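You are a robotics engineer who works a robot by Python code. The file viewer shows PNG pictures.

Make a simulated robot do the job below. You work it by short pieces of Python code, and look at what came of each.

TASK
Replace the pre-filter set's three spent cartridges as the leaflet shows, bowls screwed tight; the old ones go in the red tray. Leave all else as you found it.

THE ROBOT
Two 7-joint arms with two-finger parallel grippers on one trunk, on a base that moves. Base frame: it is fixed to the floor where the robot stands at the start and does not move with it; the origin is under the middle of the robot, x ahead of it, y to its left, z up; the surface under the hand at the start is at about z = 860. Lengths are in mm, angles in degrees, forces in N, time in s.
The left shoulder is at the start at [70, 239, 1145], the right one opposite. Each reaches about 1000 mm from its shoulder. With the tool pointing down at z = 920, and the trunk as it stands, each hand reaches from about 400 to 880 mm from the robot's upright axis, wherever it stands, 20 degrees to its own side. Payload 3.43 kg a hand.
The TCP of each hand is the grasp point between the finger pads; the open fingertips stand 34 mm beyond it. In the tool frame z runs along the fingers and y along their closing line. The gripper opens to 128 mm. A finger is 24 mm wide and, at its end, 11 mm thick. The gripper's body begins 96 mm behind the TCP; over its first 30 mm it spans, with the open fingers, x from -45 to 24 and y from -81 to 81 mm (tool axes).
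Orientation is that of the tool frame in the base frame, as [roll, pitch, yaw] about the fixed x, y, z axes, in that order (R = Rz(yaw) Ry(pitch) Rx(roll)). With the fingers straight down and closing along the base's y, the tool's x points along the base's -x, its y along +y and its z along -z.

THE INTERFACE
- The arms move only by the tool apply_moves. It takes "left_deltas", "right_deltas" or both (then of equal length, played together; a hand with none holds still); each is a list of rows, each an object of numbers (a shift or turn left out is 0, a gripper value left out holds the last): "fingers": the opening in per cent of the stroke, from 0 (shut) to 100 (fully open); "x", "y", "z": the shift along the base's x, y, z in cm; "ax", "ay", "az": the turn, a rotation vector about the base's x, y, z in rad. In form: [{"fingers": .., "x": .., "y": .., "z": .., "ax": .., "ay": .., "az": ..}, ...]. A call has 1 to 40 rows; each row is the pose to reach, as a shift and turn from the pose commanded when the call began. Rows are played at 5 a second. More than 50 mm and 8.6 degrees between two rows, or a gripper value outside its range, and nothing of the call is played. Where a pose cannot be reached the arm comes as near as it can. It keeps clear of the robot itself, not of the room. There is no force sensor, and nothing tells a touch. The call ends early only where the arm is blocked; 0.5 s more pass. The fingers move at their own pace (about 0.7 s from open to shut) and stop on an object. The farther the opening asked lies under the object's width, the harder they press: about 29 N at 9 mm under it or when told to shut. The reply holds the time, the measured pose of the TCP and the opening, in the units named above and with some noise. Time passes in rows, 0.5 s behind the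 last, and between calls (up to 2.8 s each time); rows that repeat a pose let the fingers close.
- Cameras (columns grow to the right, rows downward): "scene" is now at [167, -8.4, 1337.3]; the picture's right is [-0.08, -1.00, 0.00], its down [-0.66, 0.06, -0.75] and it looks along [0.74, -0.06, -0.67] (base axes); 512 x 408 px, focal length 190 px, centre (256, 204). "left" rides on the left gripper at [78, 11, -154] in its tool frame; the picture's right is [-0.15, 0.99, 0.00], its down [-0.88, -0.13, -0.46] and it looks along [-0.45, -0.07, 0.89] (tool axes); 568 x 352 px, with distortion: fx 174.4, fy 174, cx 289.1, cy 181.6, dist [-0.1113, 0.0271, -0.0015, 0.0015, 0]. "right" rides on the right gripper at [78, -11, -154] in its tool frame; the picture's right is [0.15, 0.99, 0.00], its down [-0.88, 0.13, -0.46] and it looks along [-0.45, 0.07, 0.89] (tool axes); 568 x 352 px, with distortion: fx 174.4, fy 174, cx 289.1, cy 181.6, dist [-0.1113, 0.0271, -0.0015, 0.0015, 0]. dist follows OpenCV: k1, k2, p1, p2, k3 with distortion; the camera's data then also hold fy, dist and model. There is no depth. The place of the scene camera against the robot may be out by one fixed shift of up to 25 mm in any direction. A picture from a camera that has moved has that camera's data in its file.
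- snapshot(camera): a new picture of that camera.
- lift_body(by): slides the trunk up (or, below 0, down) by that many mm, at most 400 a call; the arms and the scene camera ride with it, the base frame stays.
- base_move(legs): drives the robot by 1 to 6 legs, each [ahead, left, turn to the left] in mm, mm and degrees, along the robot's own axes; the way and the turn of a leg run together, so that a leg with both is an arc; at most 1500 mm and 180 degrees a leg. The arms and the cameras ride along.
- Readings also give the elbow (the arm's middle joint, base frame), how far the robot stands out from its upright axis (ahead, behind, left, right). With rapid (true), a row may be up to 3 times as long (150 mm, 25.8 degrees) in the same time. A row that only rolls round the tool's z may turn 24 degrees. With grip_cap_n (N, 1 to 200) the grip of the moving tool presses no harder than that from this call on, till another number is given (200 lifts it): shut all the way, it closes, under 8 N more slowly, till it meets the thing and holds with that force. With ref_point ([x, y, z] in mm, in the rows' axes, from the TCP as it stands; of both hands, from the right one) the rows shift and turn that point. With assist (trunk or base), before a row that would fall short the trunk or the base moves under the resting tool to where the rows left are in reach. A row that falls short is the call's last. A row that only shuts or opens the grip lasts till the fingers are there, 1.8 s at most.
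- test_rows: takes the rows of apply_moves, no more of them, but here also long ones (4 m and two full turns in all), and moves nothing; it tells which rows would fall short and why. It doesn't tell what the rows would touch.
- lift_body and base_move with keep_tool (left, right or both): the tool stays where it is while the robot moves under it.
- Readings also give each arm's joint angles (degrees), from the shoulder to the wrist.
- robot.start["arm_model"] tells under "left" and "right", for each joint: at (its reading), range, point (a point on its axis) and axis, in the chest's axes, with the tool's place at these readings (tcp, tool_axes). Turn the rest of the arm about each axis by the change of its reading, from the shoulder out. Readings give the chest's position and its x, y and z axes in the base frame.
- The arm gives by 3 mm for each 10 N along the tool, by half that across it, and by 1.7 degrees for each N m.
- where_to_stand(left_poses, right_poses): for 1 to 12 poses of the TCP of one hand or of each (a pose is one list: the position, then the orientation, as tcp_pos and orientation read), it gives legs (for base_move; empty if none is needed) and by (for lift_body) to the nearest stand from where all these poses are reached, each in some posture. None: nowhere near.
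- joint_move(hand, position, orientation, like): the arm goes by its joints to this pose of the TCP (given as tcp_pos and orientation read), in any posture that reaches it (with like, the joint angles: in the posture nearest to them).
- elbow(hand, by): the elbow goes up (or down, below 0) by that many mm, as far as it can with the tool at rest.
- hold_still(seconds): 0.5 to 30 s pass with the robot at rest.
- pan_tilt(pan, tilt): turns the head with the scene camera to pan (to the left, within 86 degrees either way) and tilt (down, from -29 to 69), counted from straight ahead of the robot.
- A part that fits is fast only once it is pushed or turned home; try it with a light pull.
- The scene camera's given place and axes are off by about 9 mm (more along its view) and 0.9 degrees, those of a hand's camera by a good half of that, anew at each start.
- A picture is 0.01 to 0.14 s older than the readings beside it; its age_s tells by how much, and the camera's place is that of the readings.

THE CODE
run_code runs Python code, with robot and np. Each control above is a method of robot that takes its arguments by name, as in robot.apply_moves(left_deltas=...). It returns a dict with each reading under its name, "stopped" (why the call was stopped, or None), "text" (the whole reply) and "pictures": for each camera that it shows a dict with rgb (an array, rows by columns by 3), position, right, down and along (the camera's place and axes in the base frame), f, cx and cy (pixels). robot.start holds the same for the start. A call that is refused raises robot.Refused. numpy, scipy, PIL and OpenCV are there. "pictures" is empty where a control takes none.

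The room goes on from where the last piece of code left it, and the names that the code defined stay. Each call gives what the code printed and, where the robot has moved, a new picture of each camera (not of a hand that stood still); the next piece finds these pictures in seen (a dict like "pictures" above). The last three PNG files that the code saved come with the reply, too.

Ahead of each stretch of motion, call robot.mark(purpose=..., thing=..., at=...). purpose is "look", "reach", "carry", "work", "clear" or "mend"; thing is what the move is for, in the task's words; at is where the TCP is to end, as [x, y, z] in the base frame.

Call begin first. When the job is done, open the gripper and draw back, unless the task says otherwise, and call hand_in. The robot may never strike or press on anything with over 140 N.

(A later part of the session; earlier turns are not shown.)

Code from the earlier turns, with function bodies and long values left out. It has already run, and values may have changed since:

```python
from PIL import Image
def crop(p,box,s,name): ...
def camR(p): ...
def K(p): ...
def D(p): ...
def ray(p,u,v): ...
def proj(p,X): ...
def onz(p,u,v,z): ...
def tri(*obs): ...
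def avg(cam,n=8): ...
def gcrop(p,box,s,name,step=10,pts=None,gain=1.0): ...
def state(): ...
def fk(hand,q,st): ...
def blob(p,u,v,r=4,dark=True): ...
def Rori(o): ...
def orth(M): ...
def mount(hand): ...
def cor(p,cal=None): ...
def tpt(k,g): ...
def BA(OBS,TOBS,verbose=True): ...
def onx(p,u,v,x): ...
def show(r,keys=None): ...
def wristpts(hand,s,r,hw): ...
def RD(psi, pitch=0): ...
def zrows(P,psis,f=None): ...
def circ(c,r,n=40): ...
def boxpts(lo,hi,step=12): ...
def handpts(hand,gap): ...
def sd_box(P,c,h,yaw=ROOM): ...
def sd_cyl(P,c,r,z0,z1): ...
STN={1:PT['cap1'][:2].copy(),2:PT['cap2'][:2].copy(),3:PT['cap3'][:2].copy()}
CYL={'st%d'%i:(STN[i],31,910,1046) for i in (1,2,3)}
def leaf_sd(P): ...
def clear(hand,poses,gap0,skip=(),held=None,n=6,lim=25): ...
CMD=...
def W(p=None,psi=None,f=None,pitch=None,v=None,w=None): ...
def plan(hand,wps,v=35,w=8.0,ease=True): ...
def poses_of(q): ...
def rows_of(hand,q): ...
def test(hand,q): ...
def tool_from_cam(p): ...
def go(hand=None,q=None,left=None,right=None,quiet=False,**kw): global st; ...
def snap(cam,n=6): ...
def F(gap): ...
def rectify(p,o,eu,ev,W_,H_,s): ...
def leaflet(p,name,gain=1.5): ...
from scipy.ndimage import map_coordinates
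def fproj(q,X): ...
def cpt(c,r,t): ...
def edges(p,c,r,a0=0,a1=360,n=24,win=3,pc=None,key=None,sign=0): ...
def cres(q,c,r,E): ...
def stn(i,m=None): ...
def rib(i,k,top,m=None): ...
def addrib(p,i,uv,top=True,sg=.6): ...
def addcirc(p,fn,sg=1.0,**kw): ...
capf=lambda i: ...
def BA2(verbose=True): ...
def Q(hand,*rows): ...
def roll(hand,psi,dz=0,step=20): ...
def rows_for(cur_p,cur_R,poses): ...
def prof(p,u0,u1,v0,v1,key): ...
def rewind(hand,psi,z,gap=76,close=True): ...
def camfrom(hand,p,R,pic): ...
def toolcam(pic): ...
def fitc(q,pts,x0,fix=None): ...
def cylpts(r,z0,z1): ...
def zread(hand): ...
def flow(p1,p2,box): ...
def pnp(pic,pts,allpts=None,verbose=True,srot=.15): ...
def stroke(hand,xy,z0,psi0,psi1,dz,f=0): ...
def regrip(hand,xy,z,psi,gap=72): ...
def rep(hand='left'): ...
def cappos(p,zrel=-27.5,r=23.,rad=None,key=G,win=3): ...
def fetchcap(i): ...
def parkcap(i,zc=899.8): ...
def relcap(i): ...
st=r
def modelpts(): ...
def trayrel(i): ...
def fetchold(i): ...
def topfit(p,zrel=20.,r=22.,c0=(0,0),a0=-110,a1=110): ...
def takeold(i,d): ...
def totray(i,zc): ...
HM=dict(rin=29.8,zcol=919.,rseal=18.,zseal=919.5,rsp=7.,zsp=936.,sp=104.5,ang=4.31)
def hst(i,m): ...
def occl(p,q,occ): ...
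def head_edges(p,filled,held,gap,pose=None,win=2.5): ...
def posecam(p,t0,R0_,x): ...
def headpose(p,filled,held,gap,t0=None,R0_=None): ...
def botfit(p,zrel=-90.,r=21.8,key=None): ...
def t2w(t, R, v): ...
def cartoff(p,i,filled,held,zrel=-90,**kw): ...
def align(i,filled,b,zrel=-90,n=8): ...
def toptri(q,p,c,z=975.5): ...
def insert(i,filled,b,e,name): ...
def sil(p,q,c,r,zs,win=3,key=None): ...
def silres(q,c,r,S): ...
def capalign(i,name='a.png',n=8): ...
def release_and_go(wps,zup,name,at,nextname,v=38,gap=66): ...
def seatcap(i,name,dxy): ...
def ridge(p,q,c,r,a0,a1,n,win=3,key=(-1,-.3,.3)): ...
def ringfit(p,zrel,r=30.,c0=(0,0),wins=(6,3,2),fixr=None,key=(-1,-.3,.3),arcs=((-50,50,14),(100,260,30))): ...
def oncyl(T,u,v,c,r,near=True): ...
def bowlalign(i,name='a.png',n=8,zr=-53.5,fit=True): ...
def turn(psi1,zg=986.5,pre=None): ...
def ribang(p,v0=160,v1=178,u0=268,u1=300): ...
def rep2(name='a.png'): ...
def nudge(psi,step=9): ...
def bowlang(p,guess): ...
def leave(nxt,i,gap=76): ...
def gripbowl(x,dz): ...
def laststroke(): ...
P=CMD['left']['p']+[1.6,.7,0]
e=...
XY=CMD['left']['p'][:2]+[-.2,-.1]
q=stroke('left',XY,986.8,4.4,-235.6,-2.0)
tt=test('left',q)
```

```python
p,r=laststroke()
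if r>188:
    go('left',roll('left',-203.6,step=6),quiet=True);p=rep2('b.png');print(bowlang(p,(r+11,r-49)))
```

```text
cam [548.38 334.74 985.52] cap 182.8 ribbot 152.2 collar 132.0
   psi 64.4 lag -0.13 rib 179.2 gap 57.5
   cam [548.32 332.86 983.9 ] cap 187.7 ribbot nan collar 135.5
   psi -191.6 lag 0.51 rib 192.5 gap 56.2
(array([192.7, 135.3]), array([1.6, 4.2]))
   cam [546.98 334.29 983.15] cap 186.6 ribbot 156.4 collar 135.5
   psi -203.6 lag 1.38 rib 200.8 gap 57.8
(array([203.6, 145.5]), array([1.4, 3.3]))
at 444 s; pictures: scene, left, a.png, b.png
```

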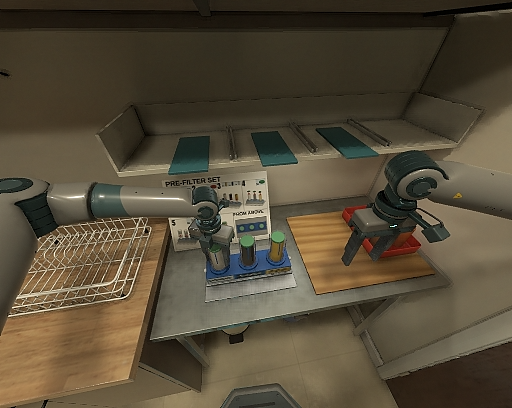

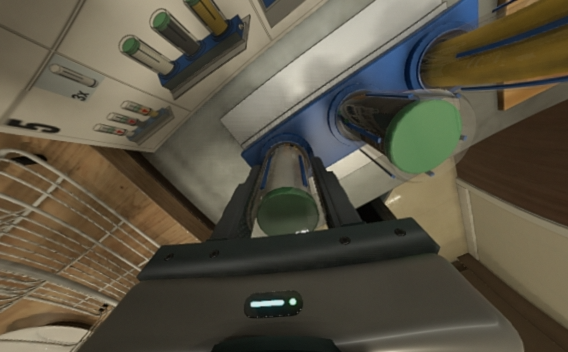

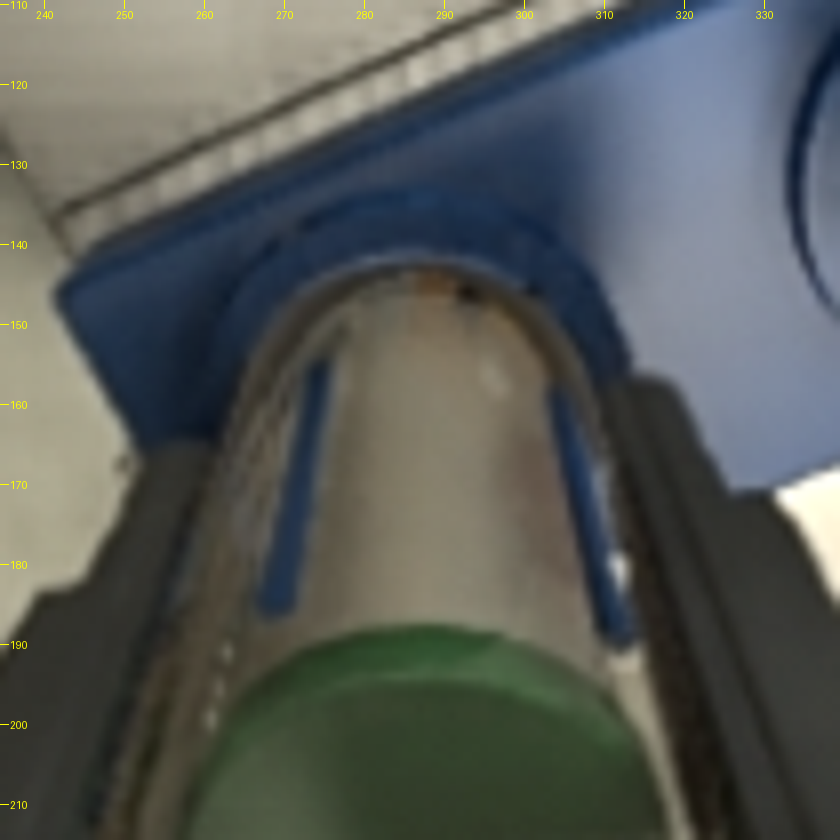

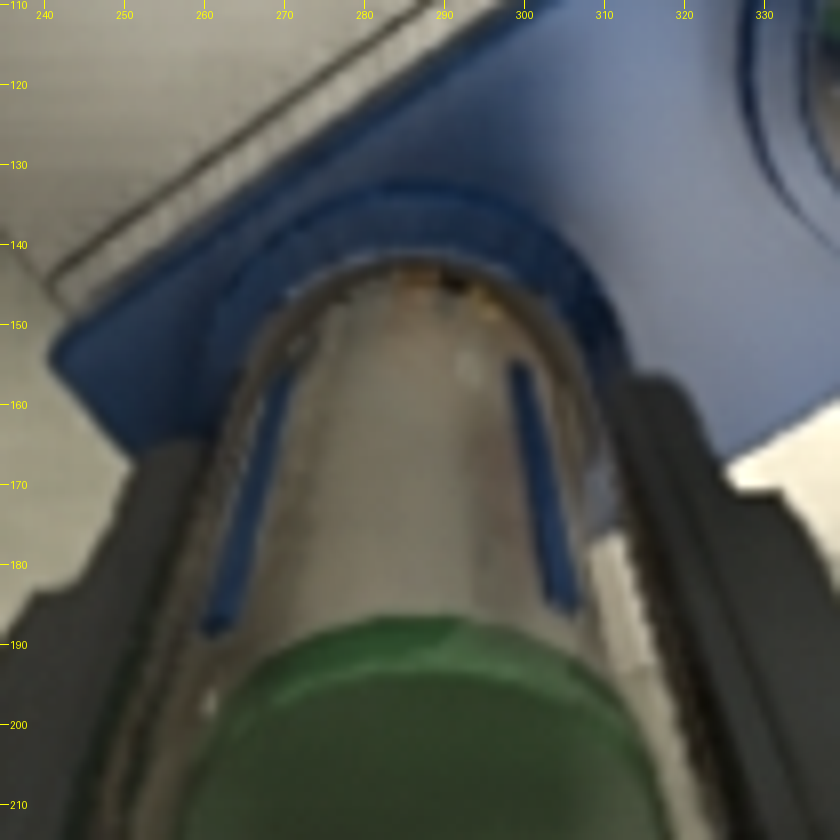

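```python
robot.mark(purpose='work',thing='light pull on the left bowl',at=[547,334,985])
pa=p;go('left',Q('left',dict(dz=2.5),dict(dz=2.5)));p=rep2()
f1,f2=flow(pa,p,(225,115,262,150)),flow(pa,p,(290,148,310,190));print(f1,f2)
assert abs(f1[1])<.6
CYL['st1']=(STN[1],31.5,910,1049)
q0,ql=leave([W([490,333,1010],v=28),W([420,380,1110])],1,gap=80)
robot.mark(purpose='clear',thing='left bowl',at=[420,380,1110])
go('left',np.vstack([q0,ql]))
p=snap('left',8);gcrop(p,(100,110,340,260),4.5,'a.png',gain=1.2)
s=snap('scene',10);gcrop(s,(185,215,305,300),8,'b.png')
r_=snap('right',8);gcrop(r_,(90,120,480,280),3,'c.png',gain=1.2)
```

```text
left t 445.2 cmd [547.68 332.95 988.28] -203.6 err [-3.28  2.65 -1.38] [-0.2, -0.46, 0.2] camerr None gap 57.9 q [88.9, 29.5, -104.7, 109.9, 83.1, -75.7, -121.9] elbow [457.7, 652.9, 1310.0]
   cam [546.32 335.55 986.3 ] cap 180.8 ribbot 153.5 collar 133.8
   psi -203.6 lag 0.15 rib 150.9 gap 57.9
[-0.7699999809265137, 0.5] [-1.659999966621399, -4.96999979019165]
{('body', 'st1'): (22.3, 1), ('body', 'st2'): (24.5, 2), ('finger', 'st1'): (6.8, 0), ('finger', 'st2'): (13.3, 11), ('wrist', 'teal1'): (21.9, 11)} every row is in reach 7
left t 449.6 cmd [ 420.  380. 1110.] 4.4 err [0.9 0.  0. ] [0.1, 0.01, 0.0] camerr None gap 79.9 q [92.2, 39.6, -88.8, 136.1, 92.7, -90.6, 100.7] elbow [420.0, 718.1, 1346.5]
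at 450 s; pictures: scene, left, a.png, b.png, c.png
```

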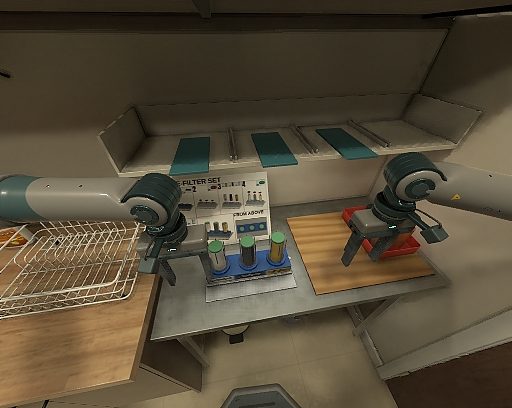

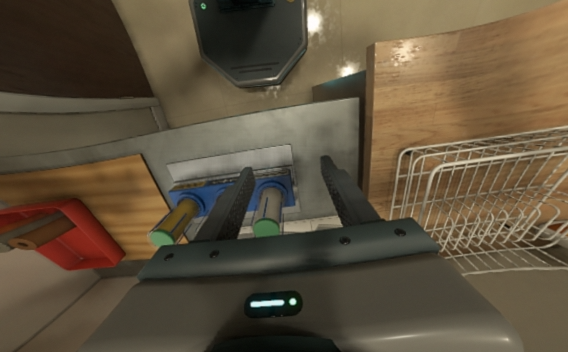

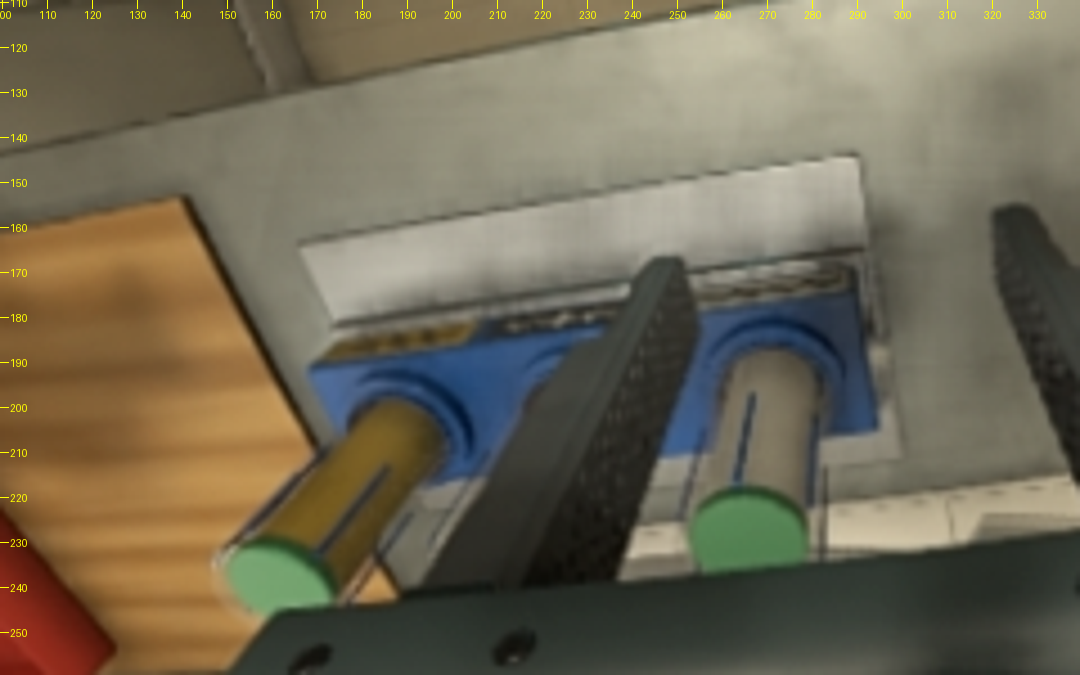

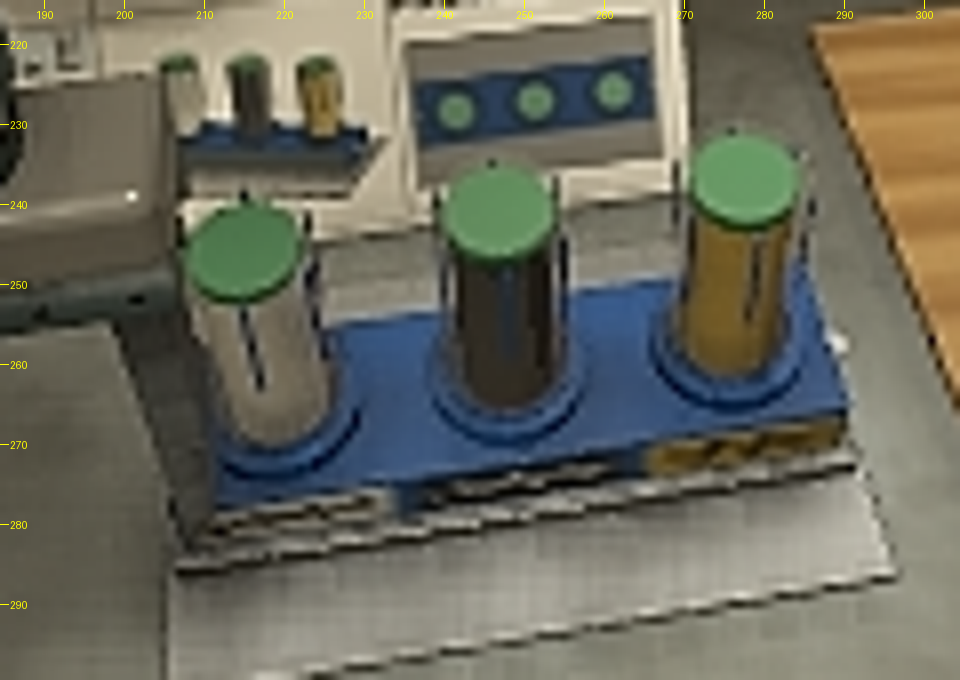

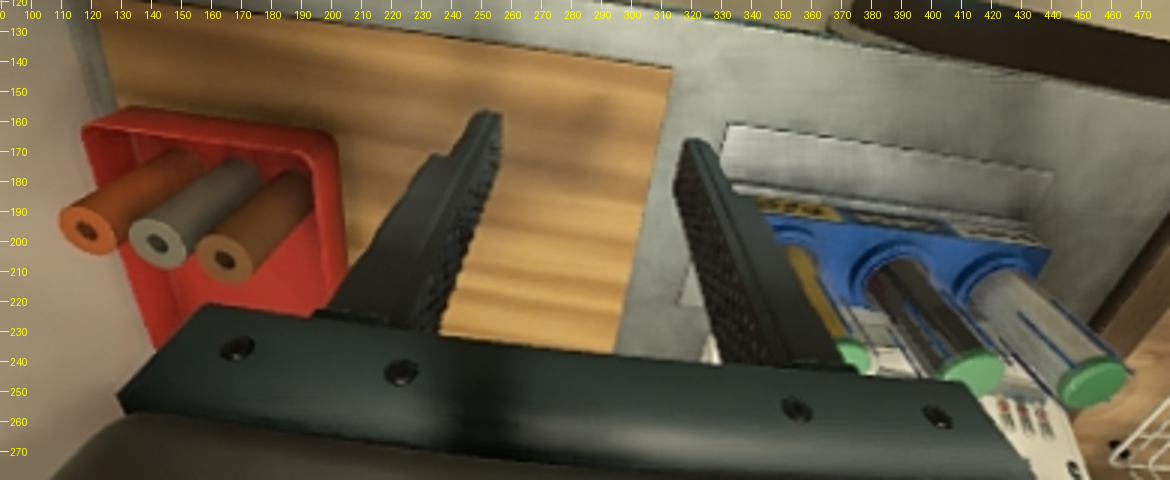

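```python
def ribscan(p,q,i,g=183,zs=np.linspace(985,1020,19)):
    a=p['rgb'].astype(float);k=a[...,2]/(a[...,0]+a[...,2]+1);c=hst(i,HM)
    an=np.arange(g-16,g+16.1,.25);sc=[]
    for t_ in np.radians(an):
        u=fproj(q,np.c_[c[0]+30.5*np.cos(t_)+0*zs,c[1]+30.5*np.sin(t_)+0*zs,zs]);sc.append(map_coordinates(k,(u[:,1],u[:,0]),order=1).mean())
    sc=np.array(sc);sc-=np.median(sc);j=sc.argmax();w=np.clip(sc-.5*sc[j],0,None)*(np.abs(an-an[j])<8);A=(w*an).sum()/w.sum()
    z=np.arange(950,1000,.25);t_=np.radians(A)
    def line(dt): 
        u=fproj(q,np.c_[c[0]+30.5*np.cos(t_+dt)+0*z,c[1]+30.5*np.sin(t_+dt)+0*z,z]);return map_coordinates(k,(u[:,1],u[:,0]),order=1)
    pr=line(0)-(line(.22)+line(-.22))/2;top=np.median(pr[-50:]);zb=z[np.where(pr<top/2)[0].max()] if (pr<top/2).any() else None
    return round(A,1),zb,round(top,3)
p=snap('left',12);t,R=headpose(p,(1,2,3),None,80);q=camfrom('left',t,R,p);print(t)
for i in (1,3): print('left cam',i,ribscan(p,q,i),ribscan(p,cor(p),i))
r_=snap('right',12)
for i in (1,2): print('right cam',i,ribscan(r_,cor(r_),i,g=183),ribscan(r_,cor(r_),i,g=243))
s=snap('scene',16);qs=cor(s)
for i in (1,2,3): print('scene',i,ribscan(s,qs,i,zs=np.linspace(985,1010,15)))
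gcrop(p,(245,175,300,245),12,'a.png',gain=1.2,pts=fproj(q,np.vstack([circ([*hst(1,HM),924],30,24)]+[[hst(1,HM)[0]+30.5*np.cos(np.radians(a)),hst(1,HM)[1]+30.5*np.sin(np.radians(a)),z] for a in (123,183,243) for z in (974,1035.4)])))
gcrop(pa,(235,110,340,215),8,'b.png',gain=1.2)
```

```text
[ 421.44  371.59 1111.44]
left cam 1 (np.float64(197.2), np.float64(979.0), np.float64(0.055)) (np.float64(182.4), np.float64(976.0), np.float64(0.073))
left cam 3 (np.float64(195.4), np.float64(999.75), np.float64(0.037)) (np.float64(185.9), np.float64(951.5), np.float64(0.021))
right cam 1 (np.float64(189.2), np.float64(981.25), np.float64(0.037)) (np.float64(244.9), np.float64(980.0), np.float64(0.066))
right cam 2 (np.float64(184.5), np.float64(986.5), np.float64(0.061)) (np.float64(242.3), np.float64(976.25), np.float64(0.158))
scene 1 (np.float64(176.2), np.float64(972.5), np.float64(0.013))
scene 2 (np.float64(182.2), np.float64(976.25), np.float64(0.106))
scene 3 (np.float64(190.9), np.float64(999.75), np.float64(-0.018))
at 450 s; pictures: a.png, b.png
```

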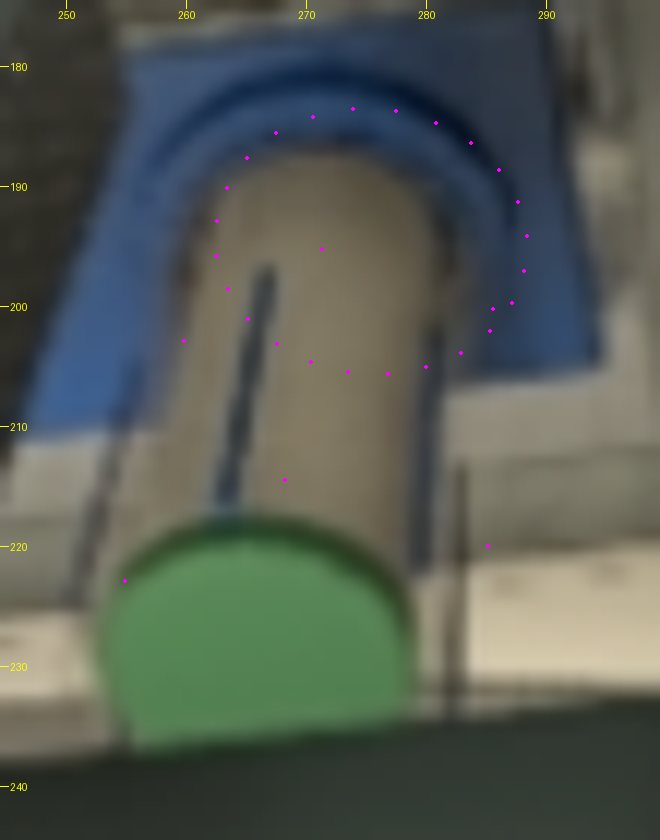

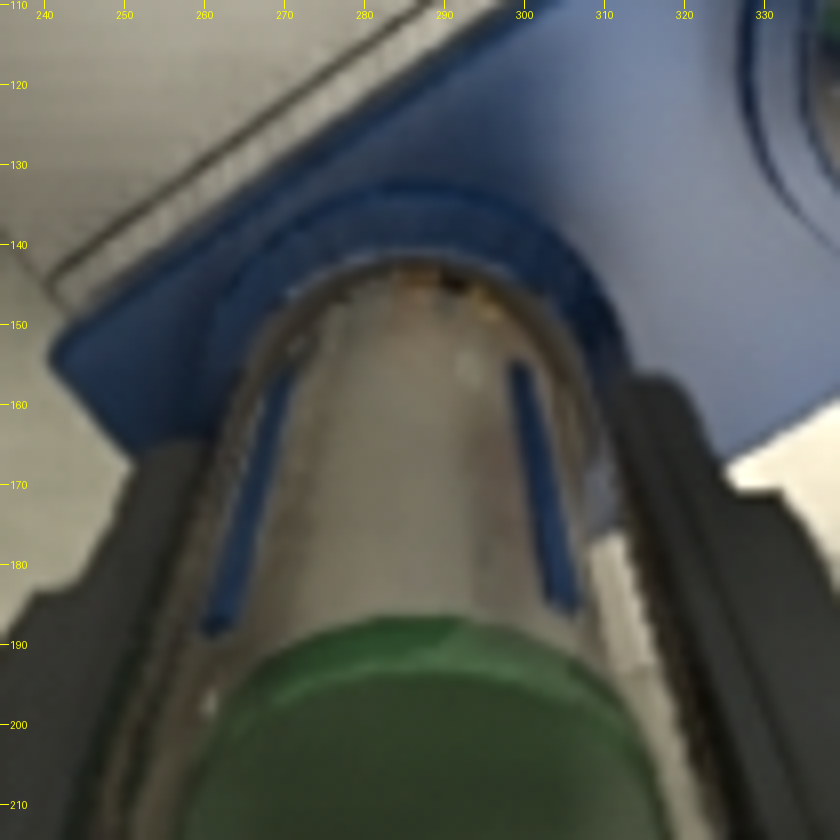

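```python
def ribpts(q,ii,angs): return fproj(q,np.vstack([[[hst(i,HM)[0]+30.5*np.cos(np.radians(a)),hst(i,HM)[1]+30.5*np.sin(np.radians(a)),z] for a in angs for z in (975,1035.4)] for i in ii]))
q=cor(p)
gcrop(p,(140,175,300,250),7,'a.png',gain=1.2,pts=np.vstack([ribpts(q,(1,3),(123,183,243)),fproj(q,circ([*hst(1,HM),924],30,24)),fproj(q,circ([*hst(3,HM),924],30,24))]))
gcrop(s,(200,225,295,285),11,'b.png',pts=ribpts(qs,(1,2,3),(3,183)))
s0=robot.start['pictures']['scene']['rgb']
Image.fromarray(np.hstack([s0,s['rgb'].astype(np.uint8)])).resize((1536,612)).save('c.png')
print(st['left_finger_gap'],st['right_finger_gap'],st['left_tcp_pos'],st['right_tcp_pos'])
```

```text
79.9 69.9 [420.9, 380.0, 1110.0] [424.8, -68.4, 1121.0]
at 450 s; pictures: a.png, b.png, c.png
```

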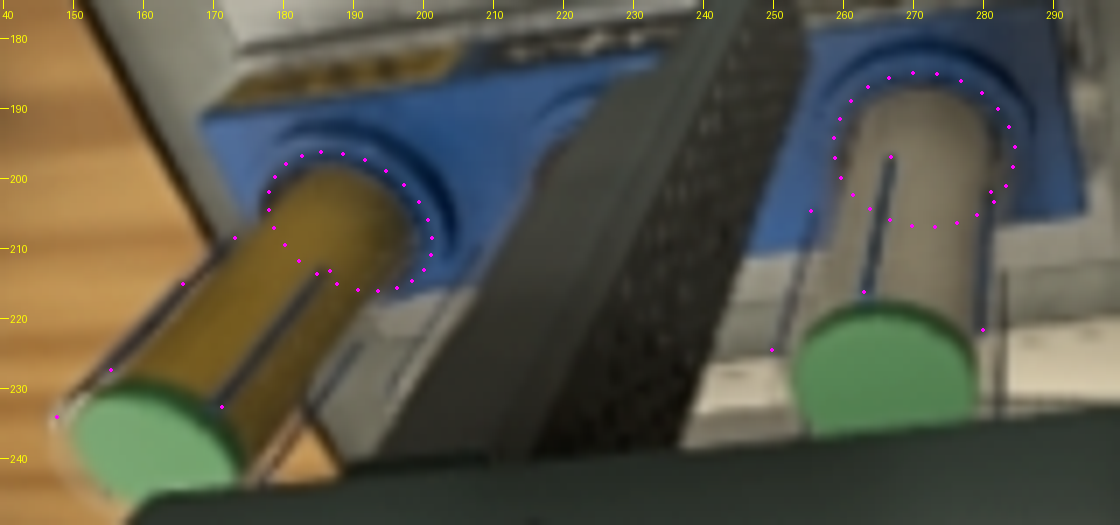

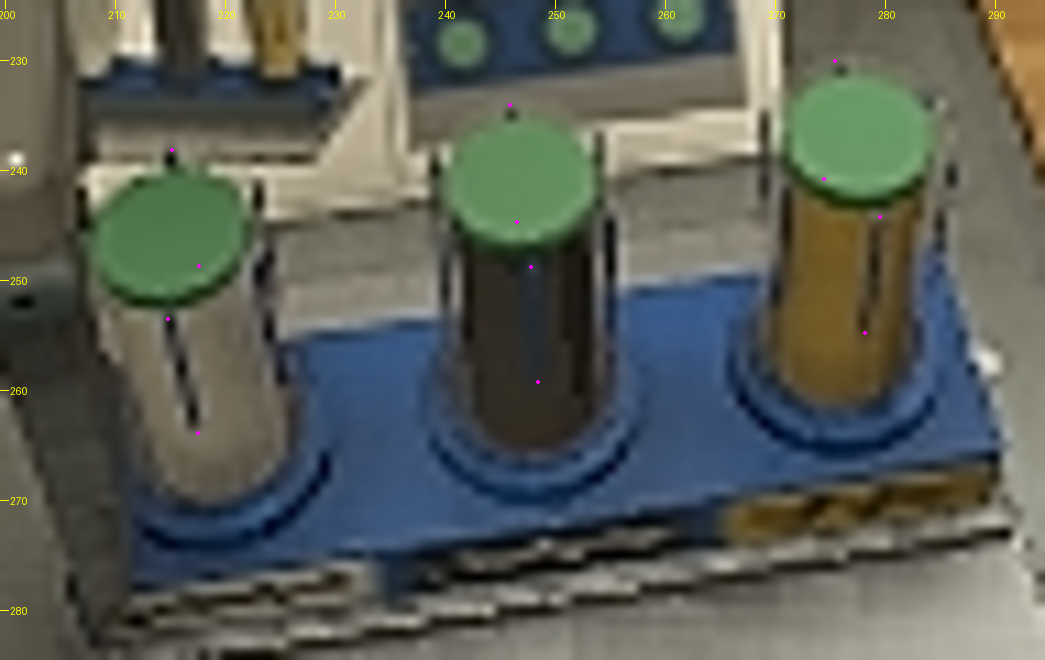

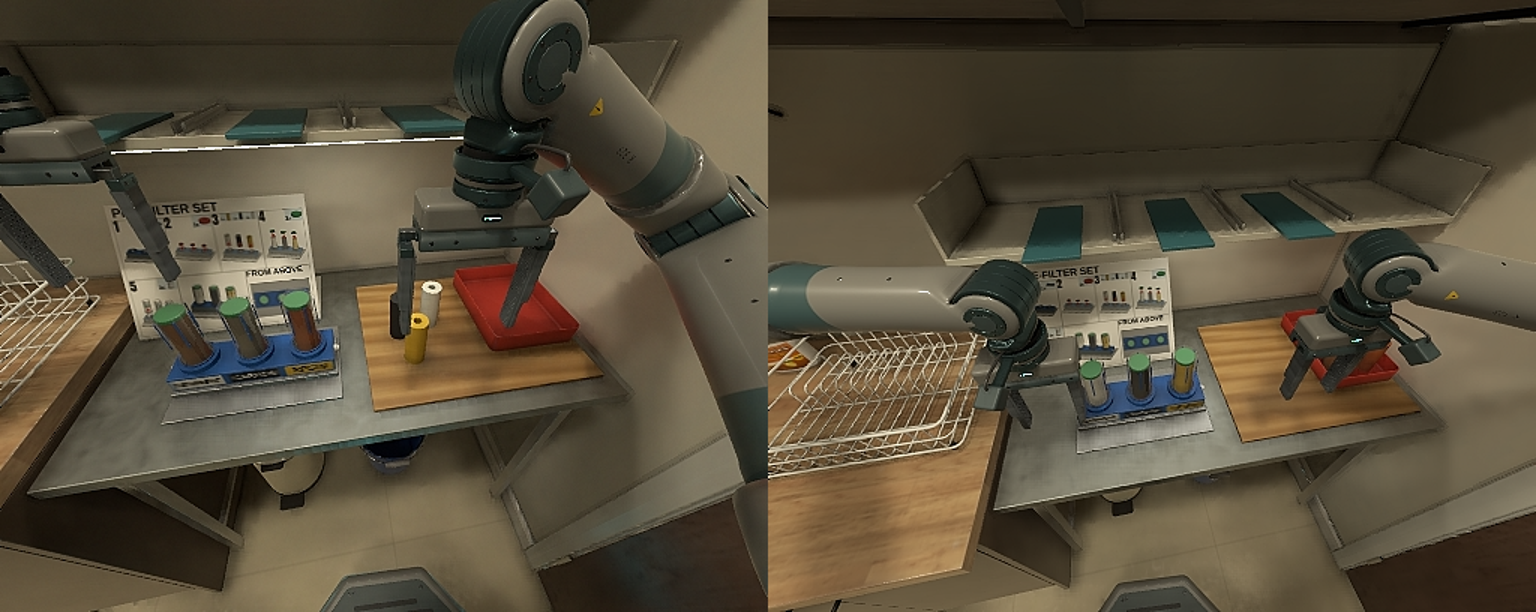

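Request:
hand_in()

```text
Handed in.
```

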